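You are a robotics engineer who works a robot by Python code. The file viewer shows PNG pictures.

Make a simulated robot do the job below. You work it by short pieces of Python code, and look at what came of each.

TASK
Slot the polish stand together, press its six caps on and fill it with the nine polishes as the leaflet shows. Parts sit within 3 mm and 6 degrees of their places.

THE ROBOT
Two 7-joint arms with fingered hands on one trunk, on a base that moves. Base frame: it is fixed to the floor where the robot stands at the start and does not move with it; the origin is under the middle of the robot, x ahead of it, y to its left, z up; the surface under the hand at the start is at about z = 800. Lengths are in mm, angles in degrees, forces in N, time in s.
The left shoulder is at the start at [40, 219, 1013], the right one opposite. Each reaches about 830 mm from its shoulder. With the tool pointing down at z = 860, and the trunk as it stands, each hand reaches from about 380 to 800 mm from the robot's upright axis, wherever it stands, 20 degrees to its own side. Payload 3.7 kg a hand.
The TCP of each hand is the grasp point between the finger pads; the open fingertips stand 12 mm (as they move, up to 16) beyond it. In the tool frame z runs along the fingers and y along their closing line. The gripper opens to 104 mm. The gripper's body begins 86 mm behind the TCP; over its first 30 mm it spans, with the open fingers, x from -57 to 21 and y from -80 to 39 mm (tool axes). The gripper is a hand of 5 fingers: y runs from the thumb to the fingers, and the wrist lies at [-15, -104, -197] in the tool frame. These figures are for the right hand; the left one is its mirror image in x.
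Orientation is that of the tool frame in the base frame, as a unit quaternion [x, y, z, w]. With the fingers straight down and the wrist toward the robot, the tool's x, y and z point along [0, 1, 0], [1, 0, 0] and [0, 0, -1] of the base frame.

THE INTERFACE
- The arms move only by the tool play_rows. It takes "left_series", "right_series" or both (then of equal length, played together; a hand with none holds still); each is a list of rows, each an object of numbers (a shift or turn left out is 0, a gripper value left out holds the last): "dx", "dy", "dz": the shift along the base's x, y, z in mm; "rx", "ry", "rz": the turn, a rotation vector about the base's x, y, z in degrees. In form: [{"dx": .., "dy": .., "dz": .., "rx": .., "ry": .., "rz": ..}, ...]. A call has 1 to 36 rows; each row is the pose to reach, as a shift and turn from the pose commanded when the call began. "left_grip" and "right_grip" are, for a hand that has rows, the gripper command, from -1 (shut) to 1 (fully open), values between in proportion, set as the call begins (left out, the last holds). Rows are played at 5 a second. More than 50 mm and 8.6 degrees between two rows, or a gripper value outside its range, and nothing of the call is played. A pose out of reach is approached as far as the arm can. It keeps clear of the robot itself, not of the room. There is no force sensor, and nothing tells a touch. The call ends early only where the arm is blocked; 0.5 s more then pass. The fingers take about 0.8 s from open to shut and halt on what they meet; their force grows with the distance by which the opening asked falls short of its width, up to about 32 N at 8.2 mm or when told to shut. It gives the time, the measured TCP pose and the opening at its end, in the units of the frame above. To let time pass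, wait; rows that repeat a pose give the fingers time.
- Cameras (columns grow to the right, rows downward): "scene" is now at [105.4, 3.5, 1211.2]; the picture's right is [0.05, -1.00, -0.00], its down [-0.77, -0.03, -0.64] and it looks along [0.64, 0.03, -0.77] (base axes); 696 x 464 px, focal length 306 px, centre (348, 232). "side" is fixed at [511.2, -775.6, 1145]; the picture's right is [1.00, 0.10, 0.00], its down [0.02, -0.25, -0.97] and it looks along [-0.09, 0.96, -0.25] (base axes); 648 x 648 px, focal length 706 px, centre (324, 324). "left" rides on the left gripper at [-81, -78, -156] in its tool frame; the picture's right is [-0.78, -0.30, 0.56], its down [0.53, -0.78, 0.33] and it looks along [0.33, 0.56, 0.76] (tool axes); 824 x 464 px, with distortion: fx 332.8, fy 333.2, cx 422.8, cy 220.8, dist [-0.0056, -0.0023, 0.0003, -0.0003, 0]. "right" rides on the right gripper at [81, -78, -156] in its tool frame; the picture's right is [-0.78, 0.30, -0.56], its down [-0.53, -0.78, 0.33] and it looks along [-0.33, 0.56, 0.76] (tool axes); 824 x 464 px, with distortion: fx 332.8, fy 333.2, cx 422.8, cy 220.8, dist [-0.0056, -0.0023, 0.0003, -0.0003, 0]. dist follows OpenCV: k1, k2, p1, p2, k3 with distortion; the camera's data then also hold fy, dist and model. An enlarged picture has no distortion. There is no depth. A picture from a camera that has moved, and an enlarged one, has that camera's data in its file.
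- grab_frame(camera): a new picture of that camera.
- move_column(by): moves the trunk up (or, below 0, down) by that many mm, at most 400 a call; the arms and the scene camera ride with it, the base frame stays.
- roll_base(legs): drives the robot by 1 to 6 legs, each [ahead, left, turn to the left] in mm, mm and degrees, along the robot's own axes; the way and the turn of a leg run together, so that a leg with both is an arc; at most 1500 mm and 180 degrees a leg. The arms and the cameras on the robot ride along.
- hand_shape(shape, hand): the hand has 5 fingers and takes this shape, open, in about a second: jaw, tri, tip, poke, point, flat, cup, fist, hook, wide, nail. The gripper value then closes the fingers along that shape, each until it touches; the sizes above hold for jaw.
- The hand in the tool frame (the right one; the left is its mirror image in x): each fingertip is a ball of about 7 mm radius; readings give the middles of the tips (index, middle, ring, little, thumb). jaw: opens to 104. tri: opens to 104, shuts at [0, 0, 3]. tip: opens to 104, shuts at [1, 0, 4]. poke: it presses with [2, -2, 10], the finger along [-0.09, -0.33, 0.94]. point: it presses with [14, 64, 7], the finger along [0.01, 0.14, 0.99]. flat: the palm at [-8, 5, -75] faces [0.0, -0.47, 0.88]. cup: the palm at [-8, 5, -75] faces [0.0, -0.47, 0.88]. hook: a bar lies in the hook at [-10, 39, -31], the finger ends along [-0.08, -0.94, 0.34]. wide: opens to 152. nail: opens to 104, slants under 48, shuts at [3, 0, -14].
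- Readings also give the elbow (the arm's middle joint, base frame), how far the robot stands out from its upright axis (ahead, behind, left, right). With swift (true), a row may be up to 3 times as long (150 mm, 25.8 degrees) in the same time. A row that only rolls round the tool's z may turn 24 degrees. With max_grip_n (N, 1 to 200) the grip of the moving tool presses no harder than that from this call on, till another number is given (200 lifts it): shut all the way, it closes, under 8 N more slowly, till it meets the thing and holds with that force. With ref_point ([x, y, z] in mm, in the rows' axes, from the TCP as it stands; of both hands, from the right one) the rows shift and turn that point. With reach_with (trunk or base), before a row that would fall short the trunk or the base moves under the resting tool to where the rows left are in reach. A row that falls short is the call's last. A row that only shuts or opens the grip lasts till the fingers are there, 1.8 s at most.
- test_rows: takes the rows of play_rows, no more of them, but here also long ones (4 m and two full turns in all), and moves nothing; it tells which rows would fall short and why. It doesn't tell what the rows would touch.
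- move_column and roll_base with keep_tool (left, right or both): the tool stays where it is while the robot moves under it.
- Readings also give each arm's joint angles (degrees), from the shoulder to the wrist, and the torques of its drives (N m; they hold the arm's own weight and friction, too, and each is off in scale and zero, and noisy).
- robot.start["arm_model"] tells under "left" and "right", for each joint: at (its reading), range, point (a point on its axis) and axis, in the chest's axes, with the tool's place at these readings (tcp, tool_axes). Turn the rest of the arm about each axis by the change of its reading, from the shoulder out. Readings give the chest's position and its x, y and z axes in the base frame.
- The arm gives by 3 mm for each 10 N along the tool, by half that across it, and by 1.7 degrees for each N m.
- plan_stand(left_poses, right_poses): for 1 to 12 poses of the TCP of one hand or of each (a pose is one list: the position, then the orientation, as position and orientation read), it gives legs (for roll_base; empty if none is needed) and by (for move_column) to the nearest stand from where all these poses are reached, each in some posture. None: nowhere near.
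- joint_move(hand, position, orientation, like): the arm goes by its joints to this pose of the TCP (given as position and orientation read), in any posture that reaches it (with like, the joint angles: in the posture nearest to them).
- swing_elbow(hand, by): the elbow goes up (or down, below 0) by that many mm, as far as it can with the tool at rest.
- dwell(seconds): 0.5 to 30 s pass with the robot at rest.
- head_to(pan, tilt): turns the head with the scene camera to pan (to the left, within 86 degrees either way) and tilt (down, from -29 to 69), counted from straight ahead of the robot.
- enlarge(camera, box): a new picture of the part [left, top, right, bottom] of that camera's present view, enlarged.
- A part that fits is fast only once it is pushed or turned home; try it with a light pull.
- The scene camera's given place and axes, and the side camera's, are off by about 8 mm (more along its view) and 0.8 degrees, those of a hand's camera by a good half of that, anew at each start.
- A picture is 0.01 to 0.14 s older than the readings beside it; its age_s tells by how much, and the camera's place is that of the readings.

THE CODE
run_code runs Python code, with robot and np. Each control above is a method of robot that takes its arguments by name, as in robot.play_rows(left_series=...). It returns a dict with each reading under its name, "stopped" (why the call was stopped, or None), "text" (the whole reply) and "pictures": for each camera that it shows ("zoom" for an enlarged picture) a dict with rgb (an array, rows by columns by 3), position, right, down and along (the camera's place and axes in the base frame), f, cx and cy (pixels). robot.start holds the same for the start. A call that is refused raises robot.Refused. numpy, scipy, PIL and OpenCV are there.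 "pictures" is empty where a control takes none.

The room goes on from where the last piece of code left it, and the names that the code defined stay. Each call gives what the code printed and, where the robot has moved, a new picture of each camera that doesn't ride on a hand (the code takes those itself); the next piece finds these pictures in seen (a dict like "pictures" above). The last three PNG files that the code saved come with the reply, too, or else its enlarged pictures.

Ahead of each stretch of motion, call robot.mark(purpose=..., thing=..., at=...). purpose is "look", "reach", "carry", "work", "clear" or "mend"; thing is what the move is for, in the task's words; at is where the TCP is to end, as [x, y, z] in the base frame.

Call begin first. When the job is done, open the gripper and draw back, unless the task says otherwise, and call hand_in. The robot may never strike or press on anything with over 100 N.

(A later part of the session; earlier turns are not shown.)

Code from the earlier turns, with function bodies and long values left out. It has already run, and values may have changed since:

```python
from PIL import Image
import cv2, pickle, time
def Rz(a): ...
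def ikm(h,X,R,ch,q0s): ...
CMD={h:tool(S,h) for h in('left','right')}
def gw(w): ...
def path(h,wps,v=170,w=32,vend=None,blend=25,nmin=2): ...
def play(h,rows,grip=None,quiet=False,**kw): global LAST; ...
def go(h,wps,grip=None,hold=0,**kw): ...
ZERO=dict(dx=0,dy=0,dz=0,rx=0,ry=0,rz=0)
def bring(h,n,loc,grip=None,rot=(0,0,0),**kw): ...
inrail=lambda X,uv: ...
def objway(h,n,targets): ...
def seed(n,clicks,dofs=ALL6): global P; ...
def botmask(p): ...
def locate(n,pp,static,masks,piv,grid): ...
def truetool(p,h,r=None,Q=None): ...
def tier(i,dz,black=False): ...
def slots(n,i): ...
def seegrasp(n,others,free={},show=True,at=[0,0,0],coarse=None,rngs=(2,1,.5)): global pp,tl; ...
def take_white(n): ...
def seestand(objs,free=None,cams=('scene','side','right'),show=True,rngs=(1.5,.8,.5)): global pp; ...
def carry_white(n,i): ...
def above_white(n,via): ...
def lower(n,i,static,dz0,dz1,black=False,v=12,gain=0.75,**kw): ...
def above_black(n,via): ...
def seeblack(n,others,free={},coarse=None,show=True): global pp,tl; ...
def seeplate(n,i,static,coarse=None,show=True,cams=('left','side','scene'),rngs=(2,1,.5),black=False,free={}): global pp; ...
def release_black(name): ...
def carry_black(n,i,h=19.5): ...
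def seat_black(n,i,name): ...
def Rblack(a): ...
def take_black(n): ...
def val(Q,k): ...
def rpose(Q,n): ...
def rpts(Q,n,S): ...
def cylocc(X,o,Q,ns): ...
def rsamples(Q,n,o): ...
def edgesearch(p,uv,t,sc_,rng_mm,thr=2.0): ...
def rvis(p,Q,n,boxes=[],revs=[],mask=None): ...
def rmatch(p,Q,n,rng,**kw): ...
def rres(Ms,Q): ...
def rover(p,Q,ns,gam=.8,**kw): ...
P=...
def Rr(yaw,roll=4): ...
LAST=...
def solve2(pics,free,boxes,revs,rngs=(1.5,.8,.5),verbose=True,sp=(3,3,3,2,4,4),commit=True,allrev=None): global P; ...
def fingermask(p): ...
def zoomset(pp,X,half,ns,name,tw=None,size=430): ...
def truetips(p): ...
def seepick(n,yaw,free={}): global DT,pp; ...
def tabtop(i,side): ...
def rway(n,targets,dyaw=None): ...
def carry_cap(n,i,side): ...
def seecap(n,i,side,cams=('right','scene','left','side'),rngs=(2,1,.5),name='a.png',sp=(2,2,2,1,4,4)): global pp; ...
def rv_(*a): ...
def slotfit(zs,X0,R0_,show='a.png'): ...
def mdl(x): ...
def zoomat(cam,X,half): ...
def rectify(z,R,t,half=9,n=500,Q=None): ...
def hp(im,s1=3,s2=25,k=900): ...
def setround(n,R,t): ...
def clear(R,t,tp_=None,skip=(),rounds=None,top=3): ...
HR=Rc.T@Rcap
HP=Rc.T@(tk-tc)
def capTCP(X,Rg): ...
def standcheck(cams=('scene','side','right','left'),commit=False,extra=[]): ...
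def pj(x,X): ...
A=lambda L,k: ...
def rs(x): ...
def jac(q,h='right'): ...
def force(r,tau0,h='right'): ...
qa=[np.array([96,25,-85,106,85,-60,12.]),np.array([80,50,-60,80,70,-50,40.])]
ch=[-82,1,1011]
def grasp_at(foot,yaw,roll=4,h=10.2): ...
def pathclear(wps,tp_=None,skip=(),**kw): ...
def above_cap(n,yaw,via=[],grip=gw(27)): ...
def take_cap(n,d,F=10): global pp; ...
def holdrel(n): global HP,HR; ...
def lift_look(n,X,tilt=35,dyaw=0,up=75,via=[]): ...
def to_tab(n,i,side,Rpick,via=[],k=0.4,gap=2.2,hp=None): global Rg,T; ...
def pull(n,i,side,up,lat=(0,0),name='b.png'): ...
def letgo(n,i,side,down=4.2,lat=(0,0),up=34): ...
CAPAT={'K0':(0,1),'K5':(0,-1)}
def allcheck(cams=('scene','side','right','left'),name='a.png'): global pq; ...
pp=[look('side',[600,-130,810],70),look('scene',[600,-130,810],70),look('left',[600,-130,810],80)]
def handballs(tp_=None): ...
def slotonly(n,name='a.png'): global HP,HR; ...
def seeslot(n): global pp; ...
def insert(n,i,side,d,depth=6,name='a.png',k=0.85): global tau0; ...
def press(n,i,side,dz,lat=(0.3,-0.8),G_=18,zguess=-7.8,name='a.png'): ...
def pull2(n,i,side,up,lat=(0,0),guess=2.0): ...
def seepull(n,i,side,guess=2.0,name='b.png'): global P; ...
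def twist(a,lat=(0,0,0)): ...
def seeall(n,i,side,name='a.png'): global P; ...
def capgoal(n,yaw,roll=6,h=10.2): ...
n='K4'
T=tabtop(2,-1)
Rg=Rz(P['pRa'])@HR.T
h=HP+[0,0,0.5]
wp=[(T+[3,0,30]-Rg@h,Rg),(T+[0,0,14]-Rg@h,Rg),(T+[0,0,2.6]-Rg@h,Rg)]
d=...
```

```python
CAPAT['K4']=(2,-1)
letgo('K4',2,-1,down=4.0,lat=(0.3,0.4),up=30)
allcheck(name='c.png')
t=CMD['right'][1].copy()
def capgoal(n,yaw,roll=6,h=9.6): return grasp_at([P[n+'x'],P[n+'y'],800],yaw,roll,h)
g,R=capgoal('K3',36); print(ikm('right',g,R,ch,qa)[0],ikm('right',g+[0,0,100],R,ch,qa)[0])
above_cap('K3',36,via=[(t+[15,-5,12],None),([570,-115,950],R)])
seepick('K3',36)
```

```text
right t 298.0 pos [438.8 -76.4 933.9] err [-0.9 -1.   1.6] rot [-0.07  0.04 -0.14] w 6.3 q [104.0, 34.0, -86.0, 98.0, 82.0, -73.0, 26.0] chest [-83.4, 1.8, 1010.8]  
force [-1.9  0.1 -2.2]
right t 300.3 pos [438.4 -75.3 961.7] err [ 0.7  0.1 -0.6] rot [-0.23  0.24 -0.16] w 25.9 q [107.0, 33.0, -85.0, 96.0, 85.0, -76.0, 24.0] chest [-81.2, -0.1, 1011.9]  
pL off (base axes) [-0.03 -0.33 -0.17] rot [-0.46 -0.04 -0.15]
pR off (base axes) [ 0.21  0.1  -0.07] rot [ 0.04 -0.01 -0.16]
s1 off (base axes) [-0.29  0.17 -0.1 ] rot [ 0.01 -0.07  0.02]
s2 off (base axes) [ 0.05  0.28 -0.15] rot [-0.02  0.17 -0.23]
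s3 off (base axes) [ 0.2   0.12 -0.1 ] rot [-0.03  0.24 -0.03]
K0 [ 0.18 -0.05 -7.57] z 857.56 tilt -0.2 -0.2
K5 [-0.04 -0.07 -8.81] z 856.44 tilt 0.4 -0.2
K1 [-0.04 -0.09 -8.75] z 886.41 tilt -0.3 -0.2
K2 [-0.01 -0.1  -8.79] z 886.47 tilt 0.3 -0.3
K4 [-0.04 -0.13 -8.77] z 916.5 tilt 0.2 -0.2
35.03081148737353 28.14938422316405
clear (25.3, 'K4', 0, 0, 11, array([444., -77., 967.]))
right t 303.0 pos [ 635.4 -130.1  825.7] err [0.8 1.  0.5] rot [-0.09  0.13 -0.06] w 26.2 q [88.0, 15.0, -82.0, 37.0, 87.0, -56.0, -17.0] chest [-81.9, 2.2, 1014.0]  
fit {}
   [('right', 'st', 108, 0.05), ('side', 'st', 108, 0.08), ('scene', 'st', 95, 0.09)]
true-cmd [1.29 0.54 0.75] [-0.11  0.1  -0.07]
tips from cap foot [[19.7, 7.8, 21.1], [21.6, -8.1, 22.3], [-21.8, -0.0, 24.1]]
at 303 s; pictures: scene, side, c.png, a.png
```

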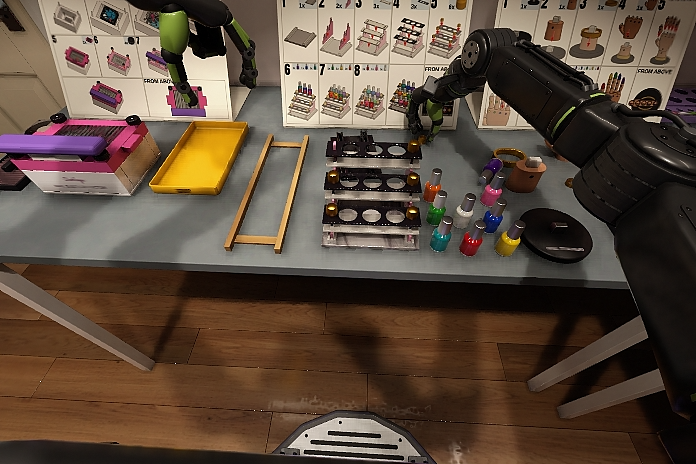

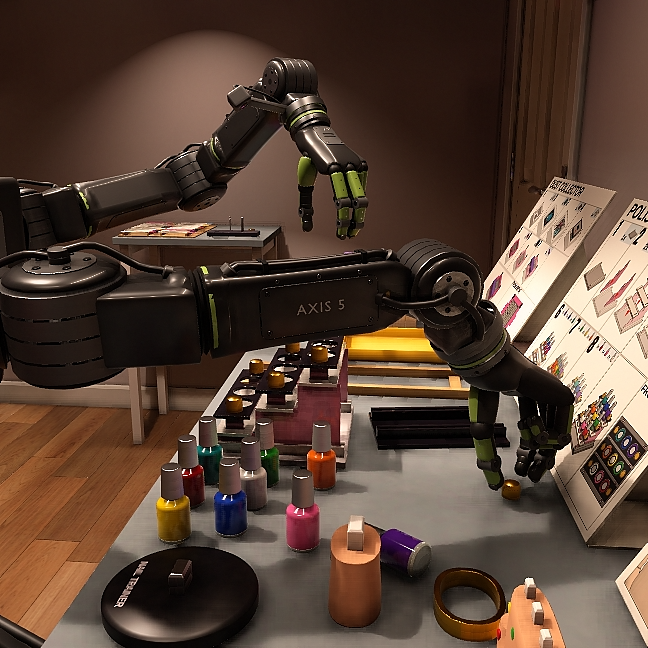

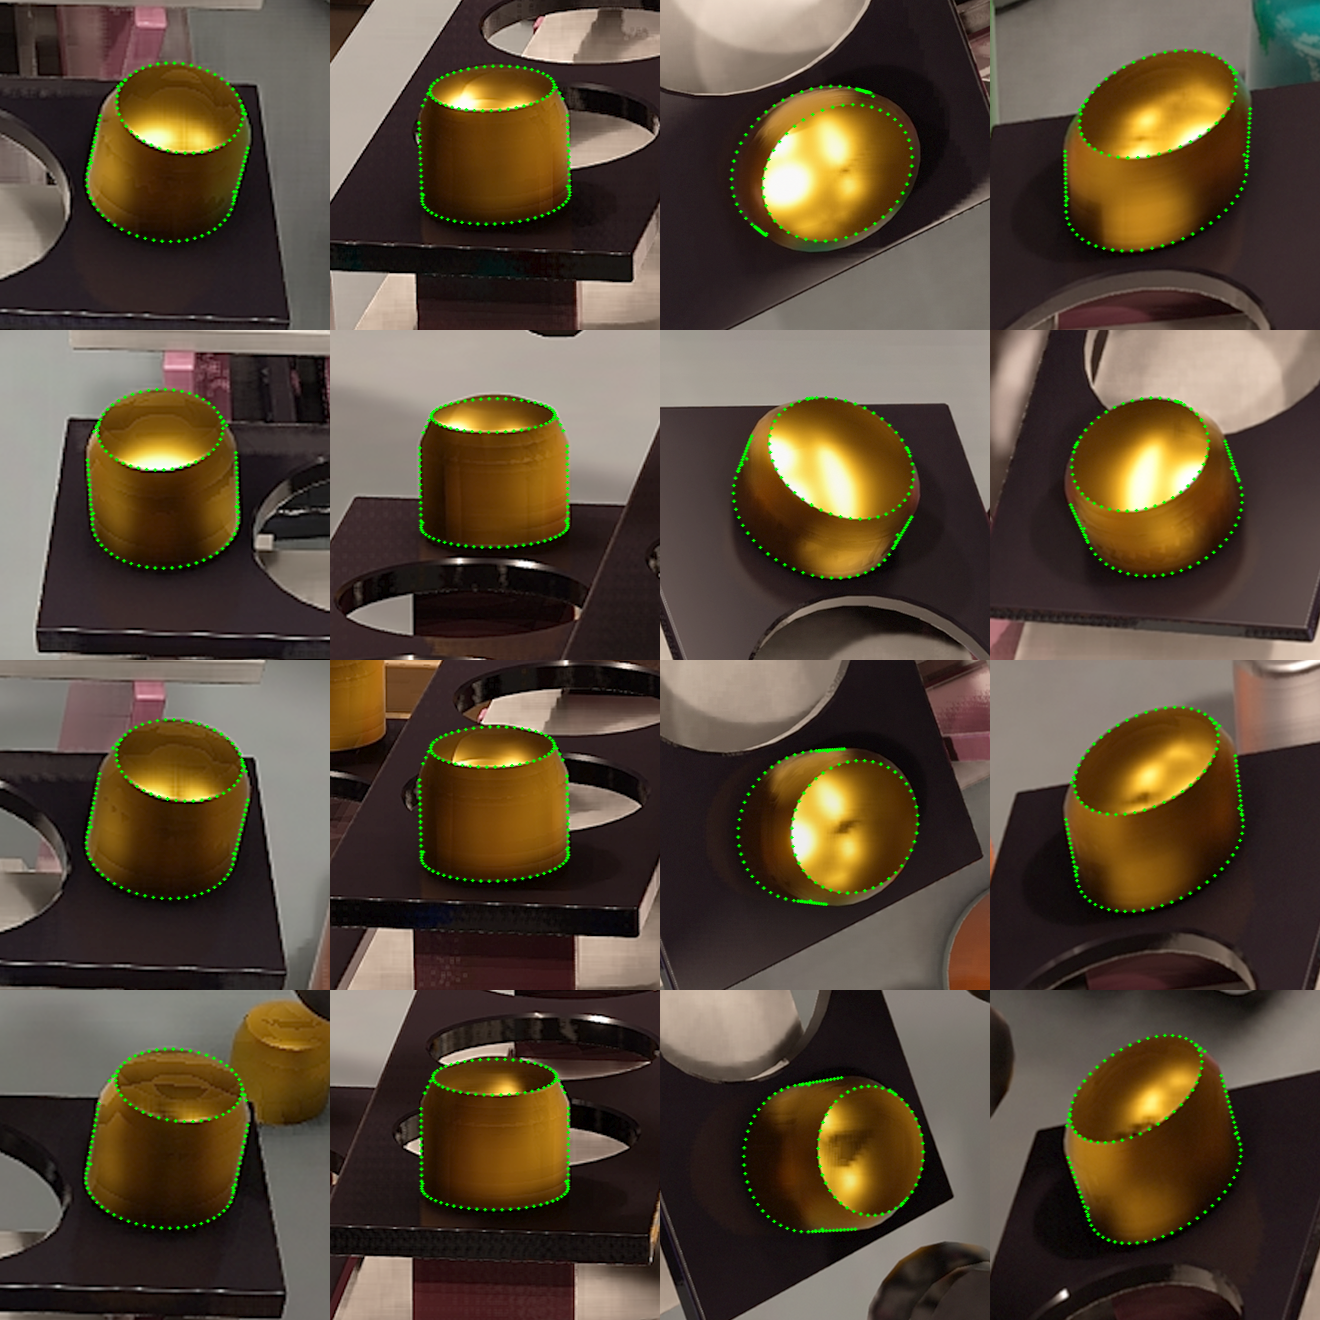

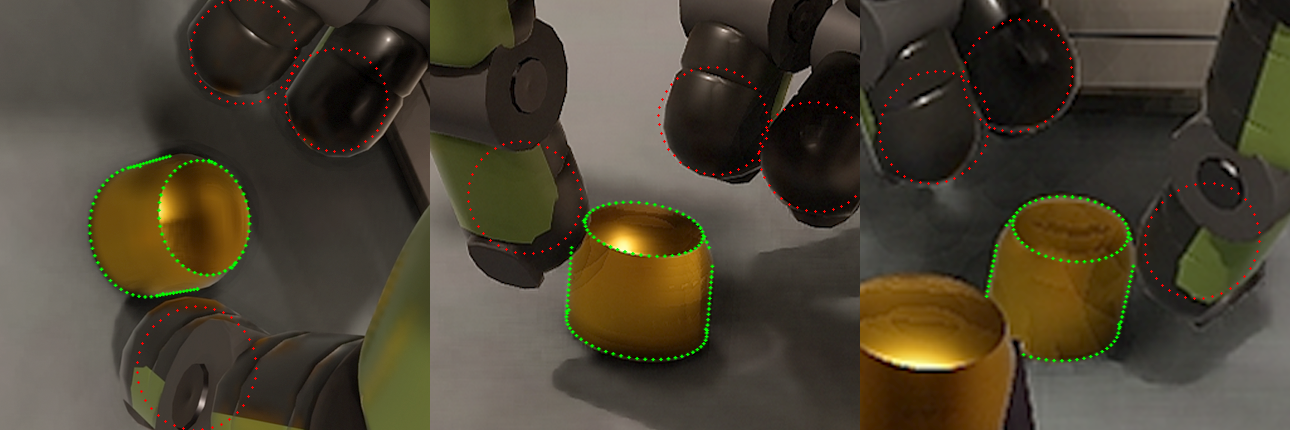

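```python
take_cap('K3',np.array([0.3,0.3,-13.2]))
Image.open('b.png').save('c.png')
holdrel('K3'); t=CMD['right'][1].copy()
lift_look('K3',np.array([500,-20,992.]),tilt=33,up=60,via=[(t+[-25,10,120],None)])
yaw=seeslot('K3')
```

```text
right t 304.2 pos [ 636.  -131.5  814. ] err [ 1.1 -0.7  2. ] rot [-0.04 -0.03 -0.05] w 26.2 q [87.0, 15.0, -82.0, 38.0, 86.0, -55.0, -16.0] chest [-82.1, 2.2, 1014.0]  
right t 305.7 pos [ 636.  -131.5  813.8] err [ 1.1 -0.7  1.8] rot [ 0.01  0.08 -0.06] w 10.4 q [87.0, 15.0, -82.0, 38.0, 86.0, -55.0, -17.0] chest [-82.3, 2.4, 1014.0]  
[[9.0, 9.9, 3.7], [-8.3, 12.3, 3.6], [-24.6, -6.6, -60.4], [-35.4, -7.6, -67.6], [-0.6, -13.9, 3.5]]
fit {'K3x': (635.93, 0.18), 'K3y': (-131.05, 0.37), 'K3z': (800.42, 0.18), 'K3rx': (-2.04, 0.79), 'K3ry': (1.42, 0.77)}
   [('right', 'K3', 61, 0.06), ('side', 'K3', 59, 0.04), ('scene', 'K3', 37, 0.09), ('scene', 'st', 73, 0.13)]
true-cmd [ 1.18 -1.12  1.94] [-0.    0.07 -0.07]
tips from cap foot [[9.5, 7.8, 8.9], [11.9, -9.4, 10.8], [-14.3, -1.7, 10.1]]
ik 22.7 clear (38.1, 's3', 45, 0, 11, array([ 635., -131.,  820.]))
right t 308.4 pos [501.7 -19.2 991.1] err [ 1.7  0.8 -0.9] rot [ 0.04 -0.13 -0.14] w 10.5 q [114.0, -0.0, -94.0, 58.0, 79.0, -91.0, 9.0] chest [-81.2, 2.2, 1010.7]  
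fit {'K3x': (501.01, 0.14), 'K3y': (-26.68, 0.36), 'K3z': (982.07, 0.12), 'K3rx': (-36.89, 0.73), 'K3ry': (1.63, 0.84)}
   [('right', 'st', 46, 0.05), ('side', 'st', 62, 0.06), ('right', 'K3', 59, 0.04), ('side', 'K3', 88, 0.12), ('scene', 'K3', 50, 0.12)]
slot [  0.38   0.48 -30.57   0.08   0.48] res 0.017 hand yaw to place 66.0 tool z [ 0.1   0.03 -1.  ] HP [ 0.5  0.7 12. ]
at 308 s; pictures: scene, side, c.png, b.png, a.png
```

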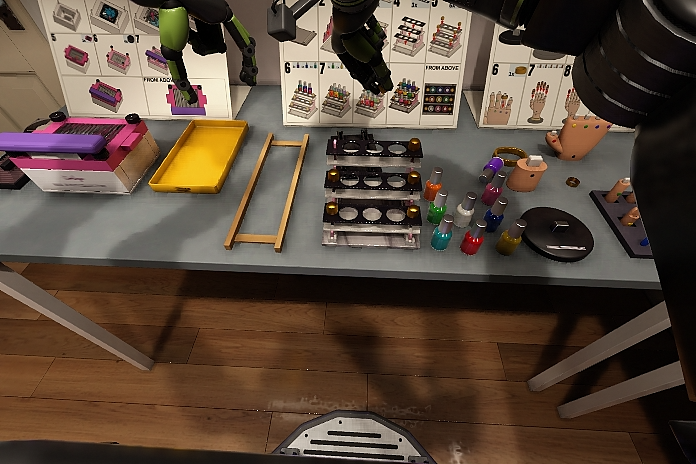

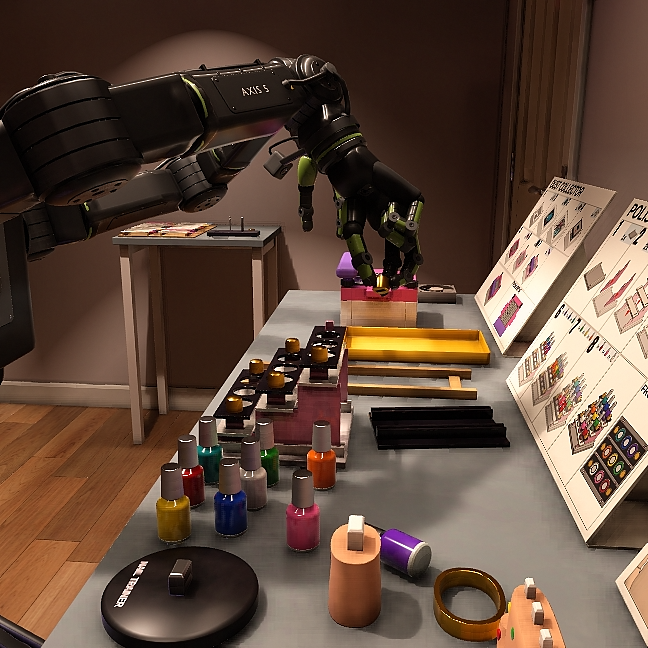

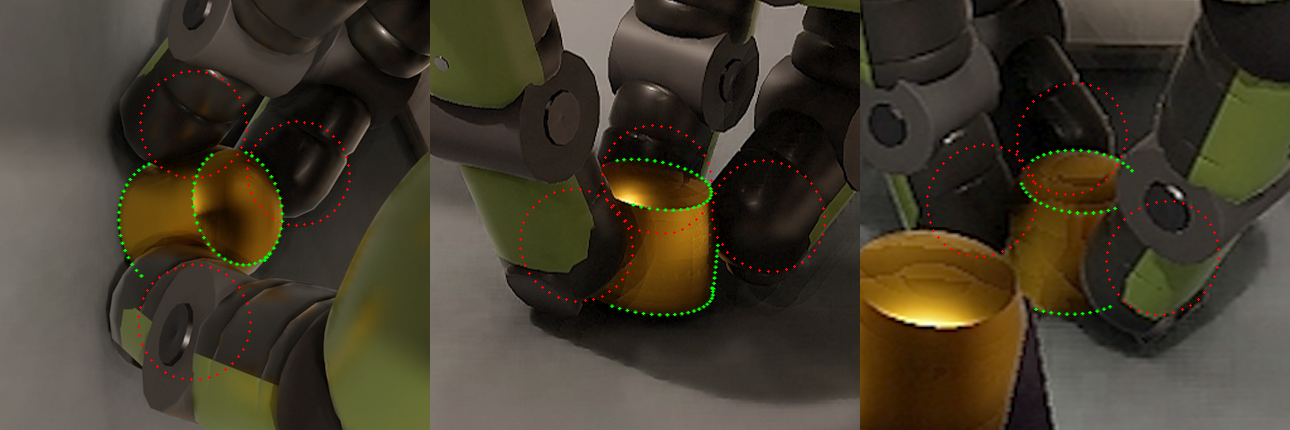

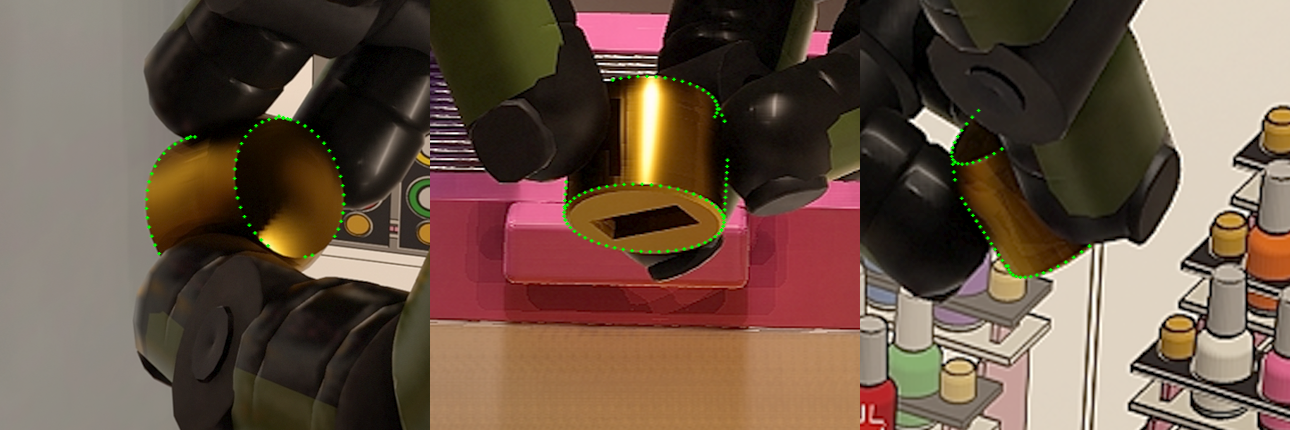

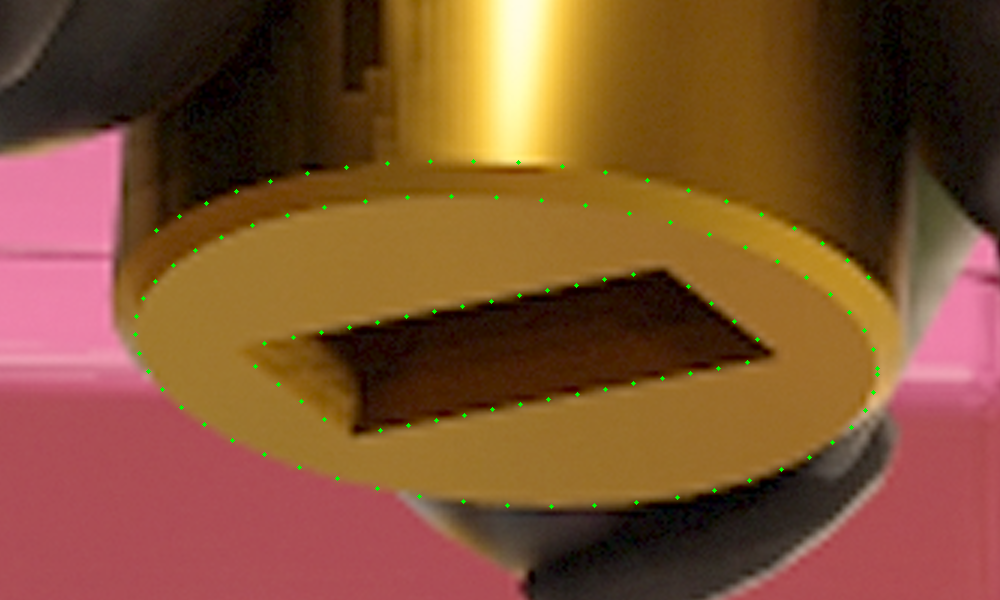

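```python
d=to_tab('K3',2,1,Rr(36,6),hp=np.array([0.6,0.6,12.2]),gap=2.8,k=0.9)
```

```text
clear (7.4, 'pL', 0, 10, 11, array([438.,  52., 940.])) seated [(1.9, 's3', 0), (2.0, 'pL', 12), (21.8, 's4', 0)]
right t 311.0 pos [438.5  52.2 940.1] err [ 0.6  0.2 -0. ] rot [-0.11  0.07 -0.18] w 10.5 q [98.0, 19.0, -78.0, 84.0, 92.0, -65.0, -0.0] chest [-80.8, 1.8, 1010.3]  
fit {'K3x': (439.59, 0.15), 'K3y': (51.62, 0.22), 'K3z': (927.28, 0.1), 'K3rx': (0.13, 0.94), 'K3ry': (0.01, 0.66)}
   [('right', 'st', 166, 0.08), ('scene', 'st', 362, 0.12), ('side', 'st', 357, 0.08), ('right', 'K3', 50, 0.03), ('scene', 'K3', 57, 0.03), ('side', 'K3', 61, 0.06)]
cap foot from tab top [ 0.78 -1.47  2.1 ] tilt 0.1 0.0
at 311 s; pictures: scene, side, a.png
```

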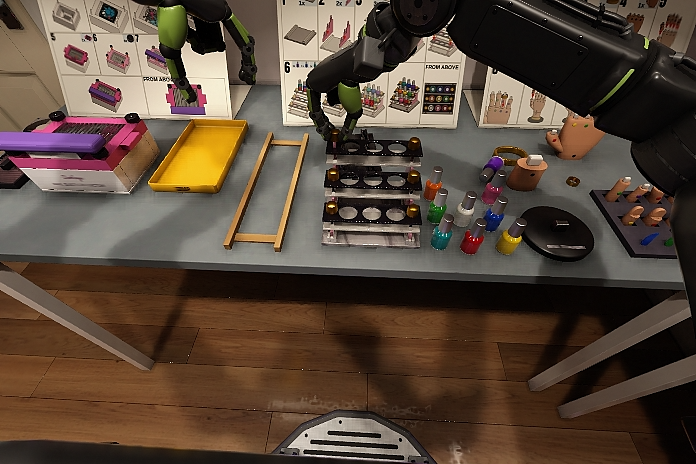

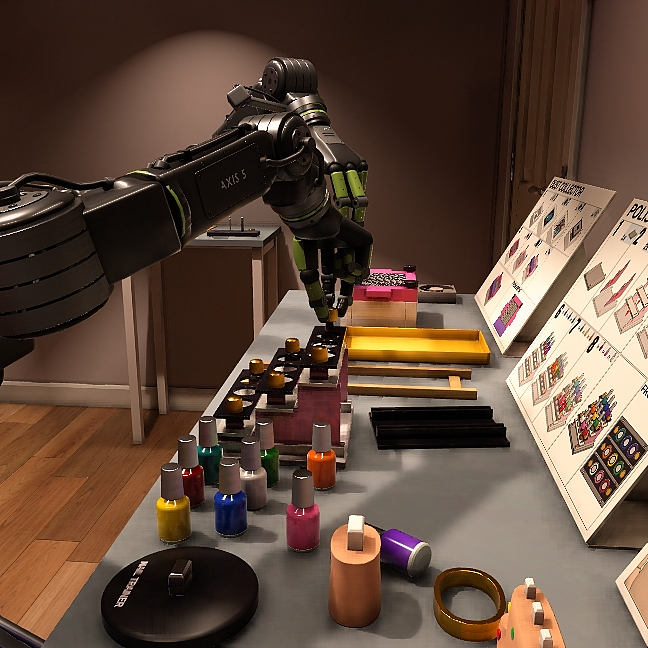

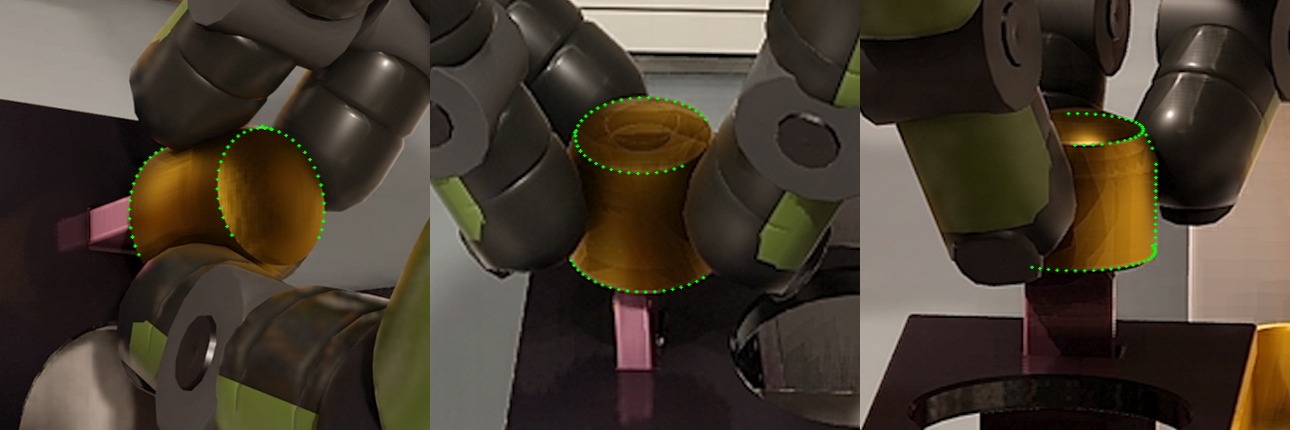

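```python
d=insert('K3',2,1,d,depth=6.8,name='b.png',k=0.85)
if d[2]<-4.5:
    d=press('K3',2,1,10+(7.6+d[2]),lat=(0.3,-0.7),G_=18,zguess=-8.3)
```

```text
correction [-0.24  1.33]
right t 312.7 pos [437.5  53.8 931.8] err [-0.2  0.4  0.6] rot [-0.04  0.08 -0.18] w 10.5 q [97.0, 19.0, -79.0, 85.0, 91.0, -64.0, 0.0] chest [-80.9, 1.8, 1010.3]  
force [ 0.9  0.3 -0.4]
fit {'K3x': (438.71, 0.16), 'K3y': (52.77, 0.23), 'K3z': (918.51, 0.11), 'K3rx': (-0.38, 0.97), 'K3ry': (-0.16, 0.67)}
   [('right', 'st', 151, 0.11), ('scene', 'st', 345, 0.12), ('side', 'st', 341, 0.07), ('right', 'K3', 49, 0.06), ('scene', 'K3', 58, 0.06), ('side', 'K3', 62, 0.07)]
cap foot from tab top [-0.09 -0.31 -6.67] tilt -0.4 -0.2
right t 314.1 pos [436.5  54.  928.3] err [-1.5  1.3  8. ] rot [ 0.27 -0.11  0.05] w 9.6 q [96.0, 20.0, -79.0, 85.0, 90.0, -63.0, 0.0] chest [-82.4, 0.7, 1011.4]  
force [  2.8  -0.1 -12.4] [[7.7, 9.8, 4.5], [-9.3, 10.9, 3.0], [-25.5, -3.6, -65.0], [-36.7, -5.1, -71.4], [-1.1, -13.3, 1.8]]
fit {'K3x': (439.22, 0.23), 'K3y': (52.89, 0.29), 'K3z': (917.18, 0.12), 'K3rx': (-1.04, 1.28), 'K3ry': (-2.51, 0.84)}
   [('right', 'st', 150, 0.09), ('scene', 'st', 338, 0.13), ('side', 'st', 328, 0.18), ('right', 'K3', 47, 0.12), ('scene', 'K3', 51, 0.07), ('side', 'K3', 58, 0.19)]
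cap foot from tab top [ 0.42 -0.19 -8.  ] tilt -1.0 -2.5
at 314 s; pictures: scene, side, b.png, a.png
```

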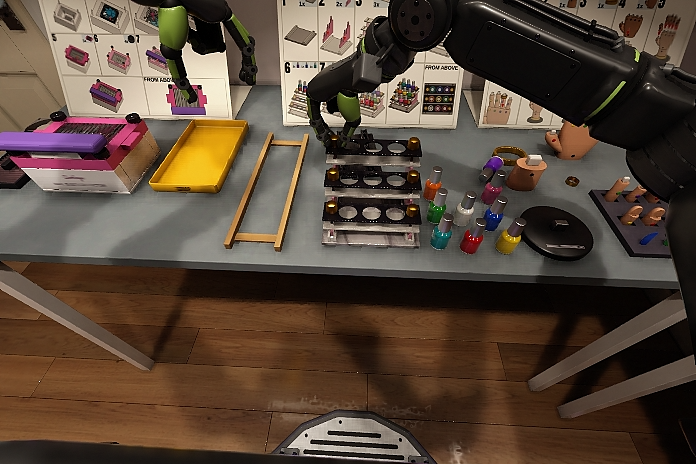

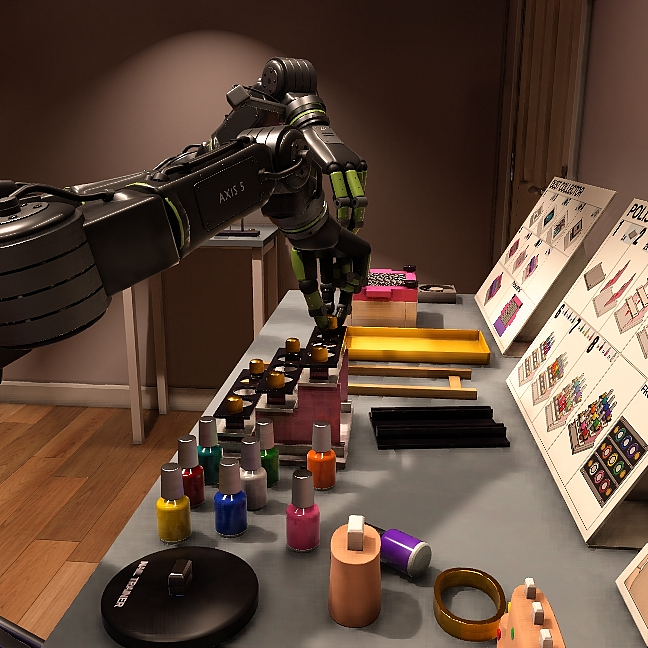

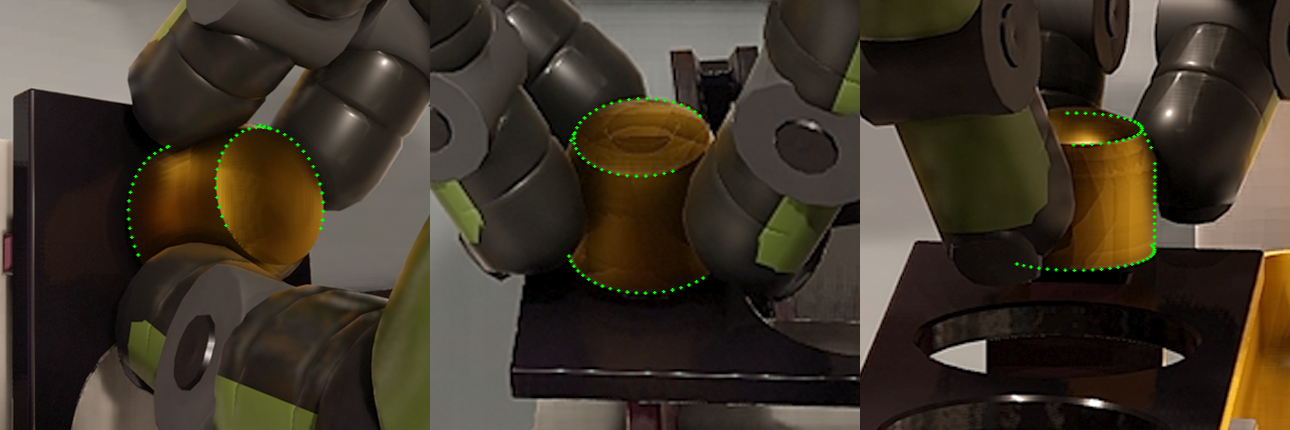

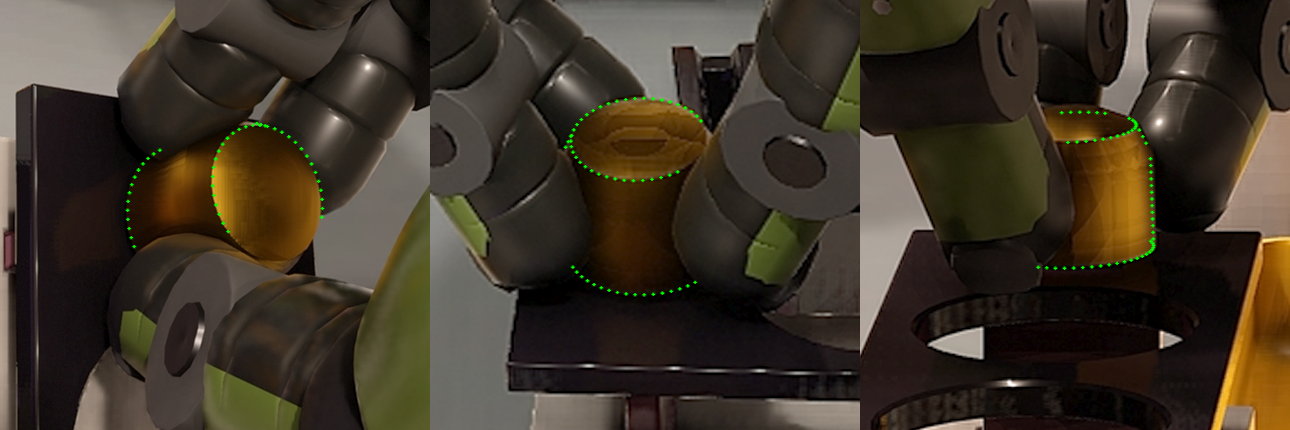

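```python
T=tabtop(2,1)
for z0 in(-7.6,-8.9):
    setround('K3',np.eye(3),T+[0,0,z0]); d=seecap('K3',2,1,cams=('right','scene','side'),rngs=(1,.6,.4),name='b.png')
d=press('K3',2,1,4.5,lat=(1.3,-0.5),G_=18,zguess=-8.5)
```

```text
fit {'K3x': (439.32, 0.25), 'K3y': (52.9, 0.32), 'K3z': (917.18, 0.13), 'K3rx': (-1.14, 1.41), 'K3ry': (-2.64, 0.93)}
   [('right', 'st', 147, 0.07), ('scene', 'st', 339, 0.12), ('side', 'st', 326, 0.18), ('right', 'K3', 46, 0.21), ('scene', 'K3', 52, 0.07), ('side', 'K3', 56, 0.17)]
cap foot from tab top [ 0.52 -0.19 -8.  ] tilt -1.1 -2.6
fit {'K3x': (439.44, 0.19), 'K3y': (53.26, 0.31), 'K3z': (916.22, 0.15), 'K3rx': (-1.18, 1.27), 'K3ry': (-1.69, 0.96)}
   [('right', 'st', 147, 0.07), ('scene', 'st', 338, 0.12), ('side', 'st', 327, 0.18), ('right', 'K3', 46, 0.04), ('scene', 'K3', 49, 0.42), ('side', 'K3', 45, 0.06)]
cap foot from tab top [ 0.64  0.18 -8.96] tilt -1.2 -1.7
right t 315.1 pos [437.9  52.4 927.7] err [-1.4  0.2 11.9] rot [ 0.33 -0.36  0.05] w 9.6 q [96.0, 20.0, -78.0, 85.0, 90.0, -63.0, -0.0] chest [-84.1, 0.8, 1009.9]  
force [  4.    0.3 -18.1] [[7.7, 9.8, 4.5], [-11.0, 12.6, 3.2], [-25.5, -3.6, -65.0], [-36.7, -5.1, -71.4], [-1.1, -13.3, 1.8]]
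fit {'K3x': (439.41, 0.2), 'K3y': (52.7, 0.29), 'K3z': (917.16, 0.11), 'K3rx': (-1.07, 1.11), 'K3ry': (-2.78, 0.73)}
   [('right', 'st', 152, 0.1), ('scene', 'st', 342, 0.14), ('side', 'st', 330, 0.2), ('right', 'K3', 57, 0.04), ('scene', 'K3', 55, 0.06), ('side', 'K3', 58, 0.16)]
cap foot from tab top [ 0.61 -0.39 -8.03] tilt -1.1 -2.8
at 315 s; pictures: scene, side, b.png, a.png
```

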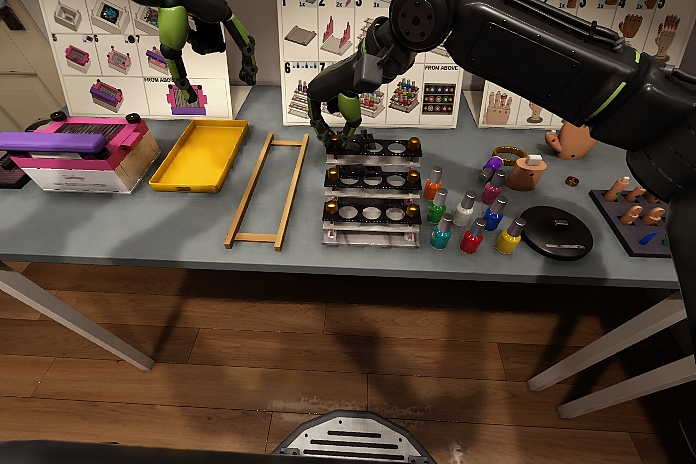

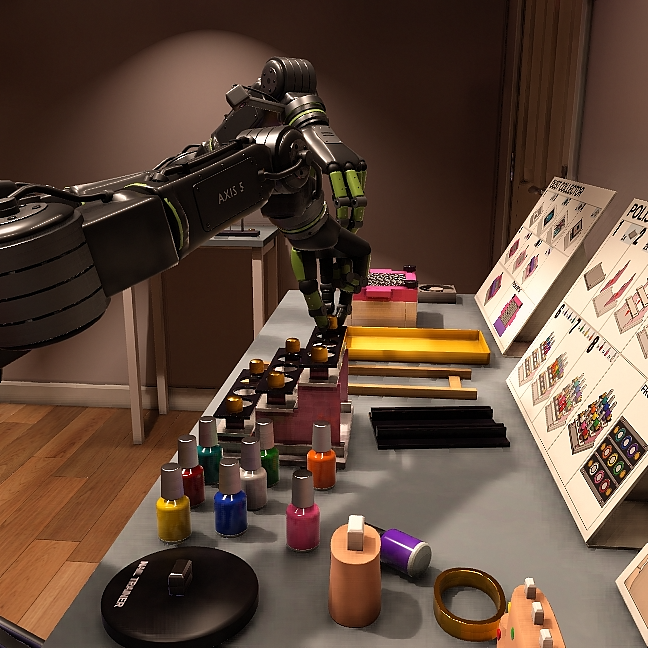

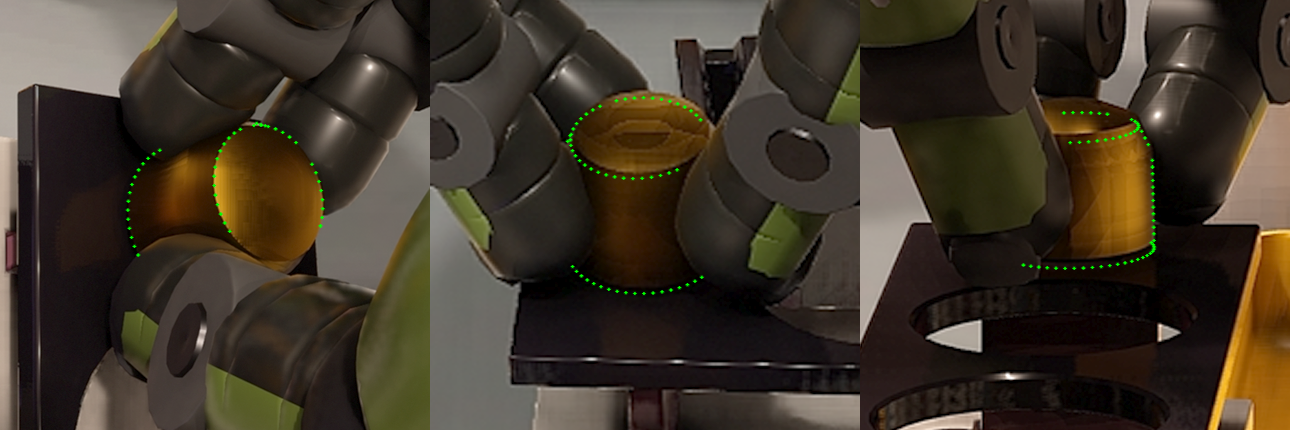

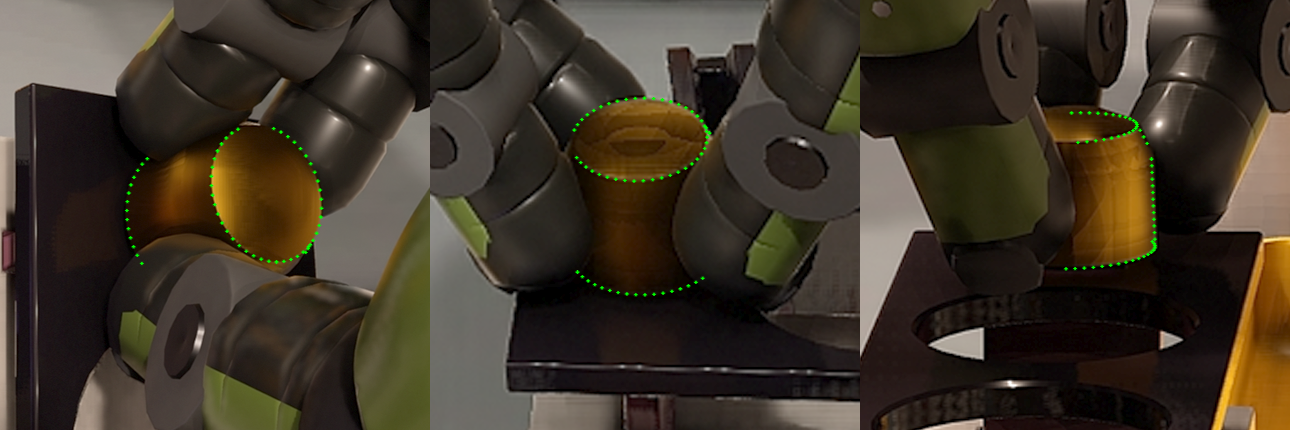

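```python
CAPAT['K3']=(2,1); seeall('K3',2,1)
ims=[]
for cm,hh in(('side',24),('left',26)):
    z=zoomat(cm,T+[-3,-3,-6],hh); im=(255*(z['rgb']/255.)**0.5).astype(np.uint8); ims.append(cv2.resize(im,(int(im.shape[1]*750/im.shape[0]),750),interpolation=cv2.INTER_CUBIC))
Image.fromarray(np.hstack(ims)).save('b.png')
```

```text
b [-0.04, 0.03, 0, -0.0, 0, 0]
pL [0.28, 0.22, 0.11, -0.04, 0.19, 0.05]
pR [-0.01, 0.03, 0.12, -0.04, 0.06, 0.03]
s1 [0.23, 0.08, 0.06, -0.15, -0.0, 0.21]
s3 [0.27, 0.05, 0.31, -0.2, 0.01, -1.44]
K0 [ 0.25  0.01 -7.61] z 857.67 tilt -0.1 -0.2
K5 [ 0.   -0.07 -8.86] z 856.53 tilt 0.3 -0.1
K1 [ 0.05 -0.11 -8.75] z 886.52 tilt -0.3 -0.3
K2 [ 0.05 -0.05 -8.81] z 886.56 tilt 0.2 -0.5
K4 [-0.01 -0.04 -8.76] z 916.6 tilt 0.1 -0.4
K3 [ 0.36 -0.3  -7.89] z 917.37 tilt -1.1 -2.3
at 315 s; pictures: a.png
```

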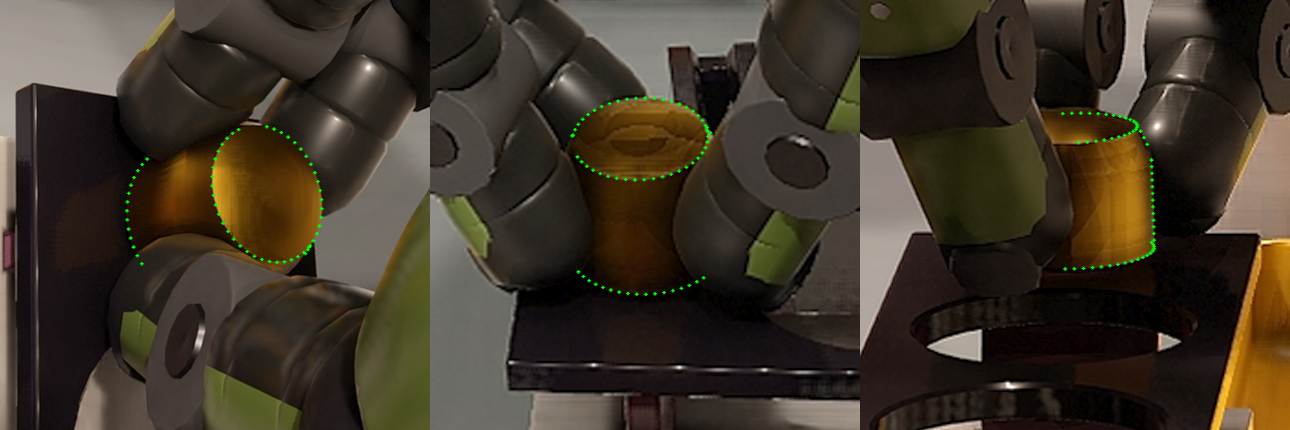

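```python
pull2('K3',2,1,16.2,lat=(-0.9,1.4))
```

```text
right t 317.2 pos [436.6  52.4 931.8] err [-1.8 -1.2 -0.2] rot [0.07 0.05 0.04] w 8.8 q [97.0, 19.0, -78.0, 85.0, 91.0, -64.0, 0.0] chest [-81.0, 1.2, 1010.4]  
force [ 1.5  0.6 -0.8]
cap moved [0.46 0.12 3.94] tilt -0.5 -2.0 | tab [ 0.77 -0.33  0.14] | plates [np.float64(0.18), np.float64(0.03), np.float64(0.18)]
at 317 s; pictures: scene, side, b.png
```

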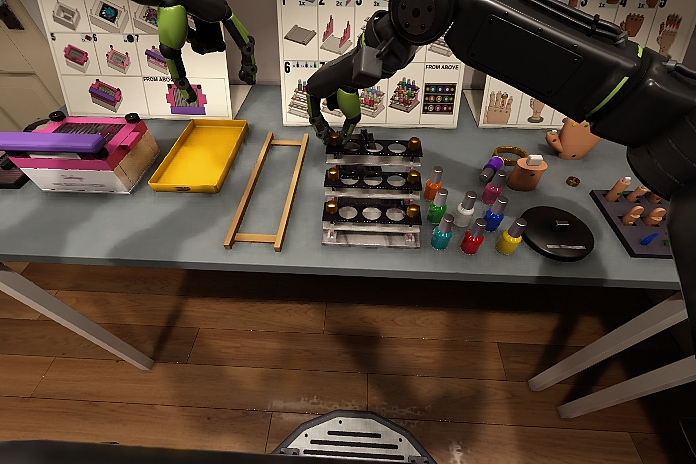

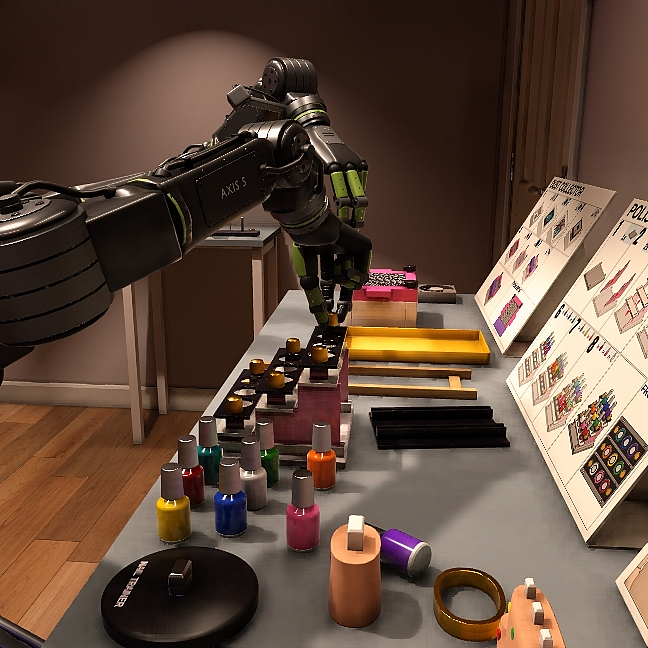

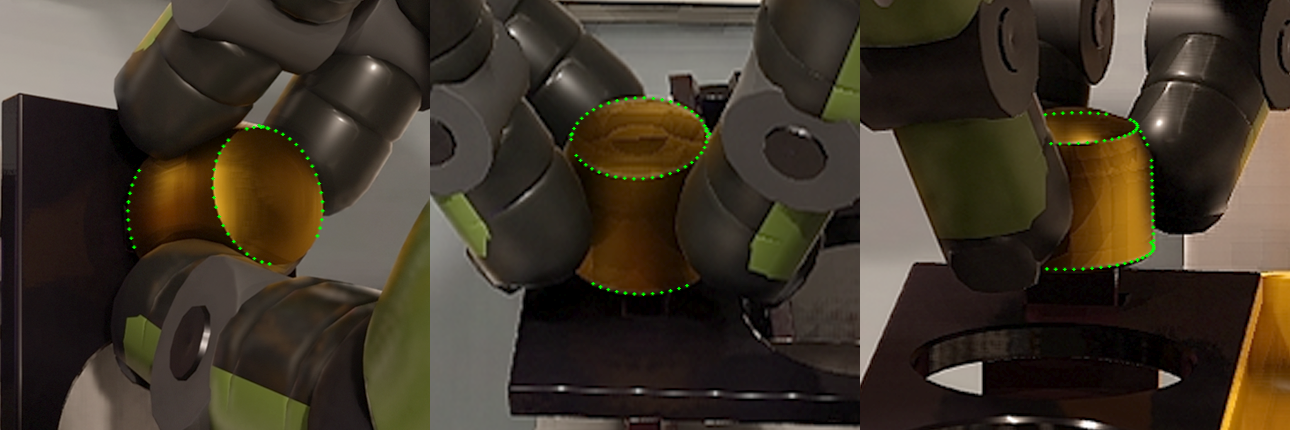

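```python
t=CMD['right'][1].copy(); robot.mark(purpose='mend',thing='gold cap, pinched higher',at=(t+[0,0,-1]).tolist())
play('right',[ZERO,dict(ZERO,dx=0.3,dz=-0.8)],grip=gw(21))
setround('K3',np.eye(3),T+[0.4,0,-7.5]); d=seecap('K3',2,1,cams=('right','scene','side'),rngs=(2.5,1.5,1,.5),name=None)
R_,t_,tw=truetips(pp[0]); print(((tw-rpose(P,'K3')[1])@Rz(66)).round(1)); zoomset(pp,T+[0,0,0],28,['K3'],'a.png',tw)
```

```text
right t 318.7 pos [437.5  54.  931.4] err [-1.2  0.4  0.2] rot [0.07 0.05 0.04] w 21.2 q [97.0, 19.0, -78.0, 85.0, 90.0, -64.0, 0.0] chest [-80.9, 1.3, 1010.4]  
fit {'K3x': (439.12, 0.22), 'K3y': (53.22, 0.15), 'K3z': (917.48, 0.12), 'K3rx': (0.65, 0.71), 'K3ry': (-0.73, 0.75)}
   [('right', 'st', 156, 0.14), ('scene', 'st', 351, 0.12), ('side', 'st', 322, 0.25), ('right', 'K3', 74, 0.08), ('scene', 'K3', 89, 0.06), ('side', 'K3', 69, 0.27)]
cap foot from tab top [ 0.32  0.14 -7.7 ] tilt 0.7 -0.7
true-cmd [-2.1   1.45  0.8 ] [0.13 0.07 0.08]
[[ 18.3  10.6  11. ]
 [ 17.9  -5.7  11.8]
 [-17.6   3.1   9.8]]
at 319 s; pictures: scene, side, a.png
```

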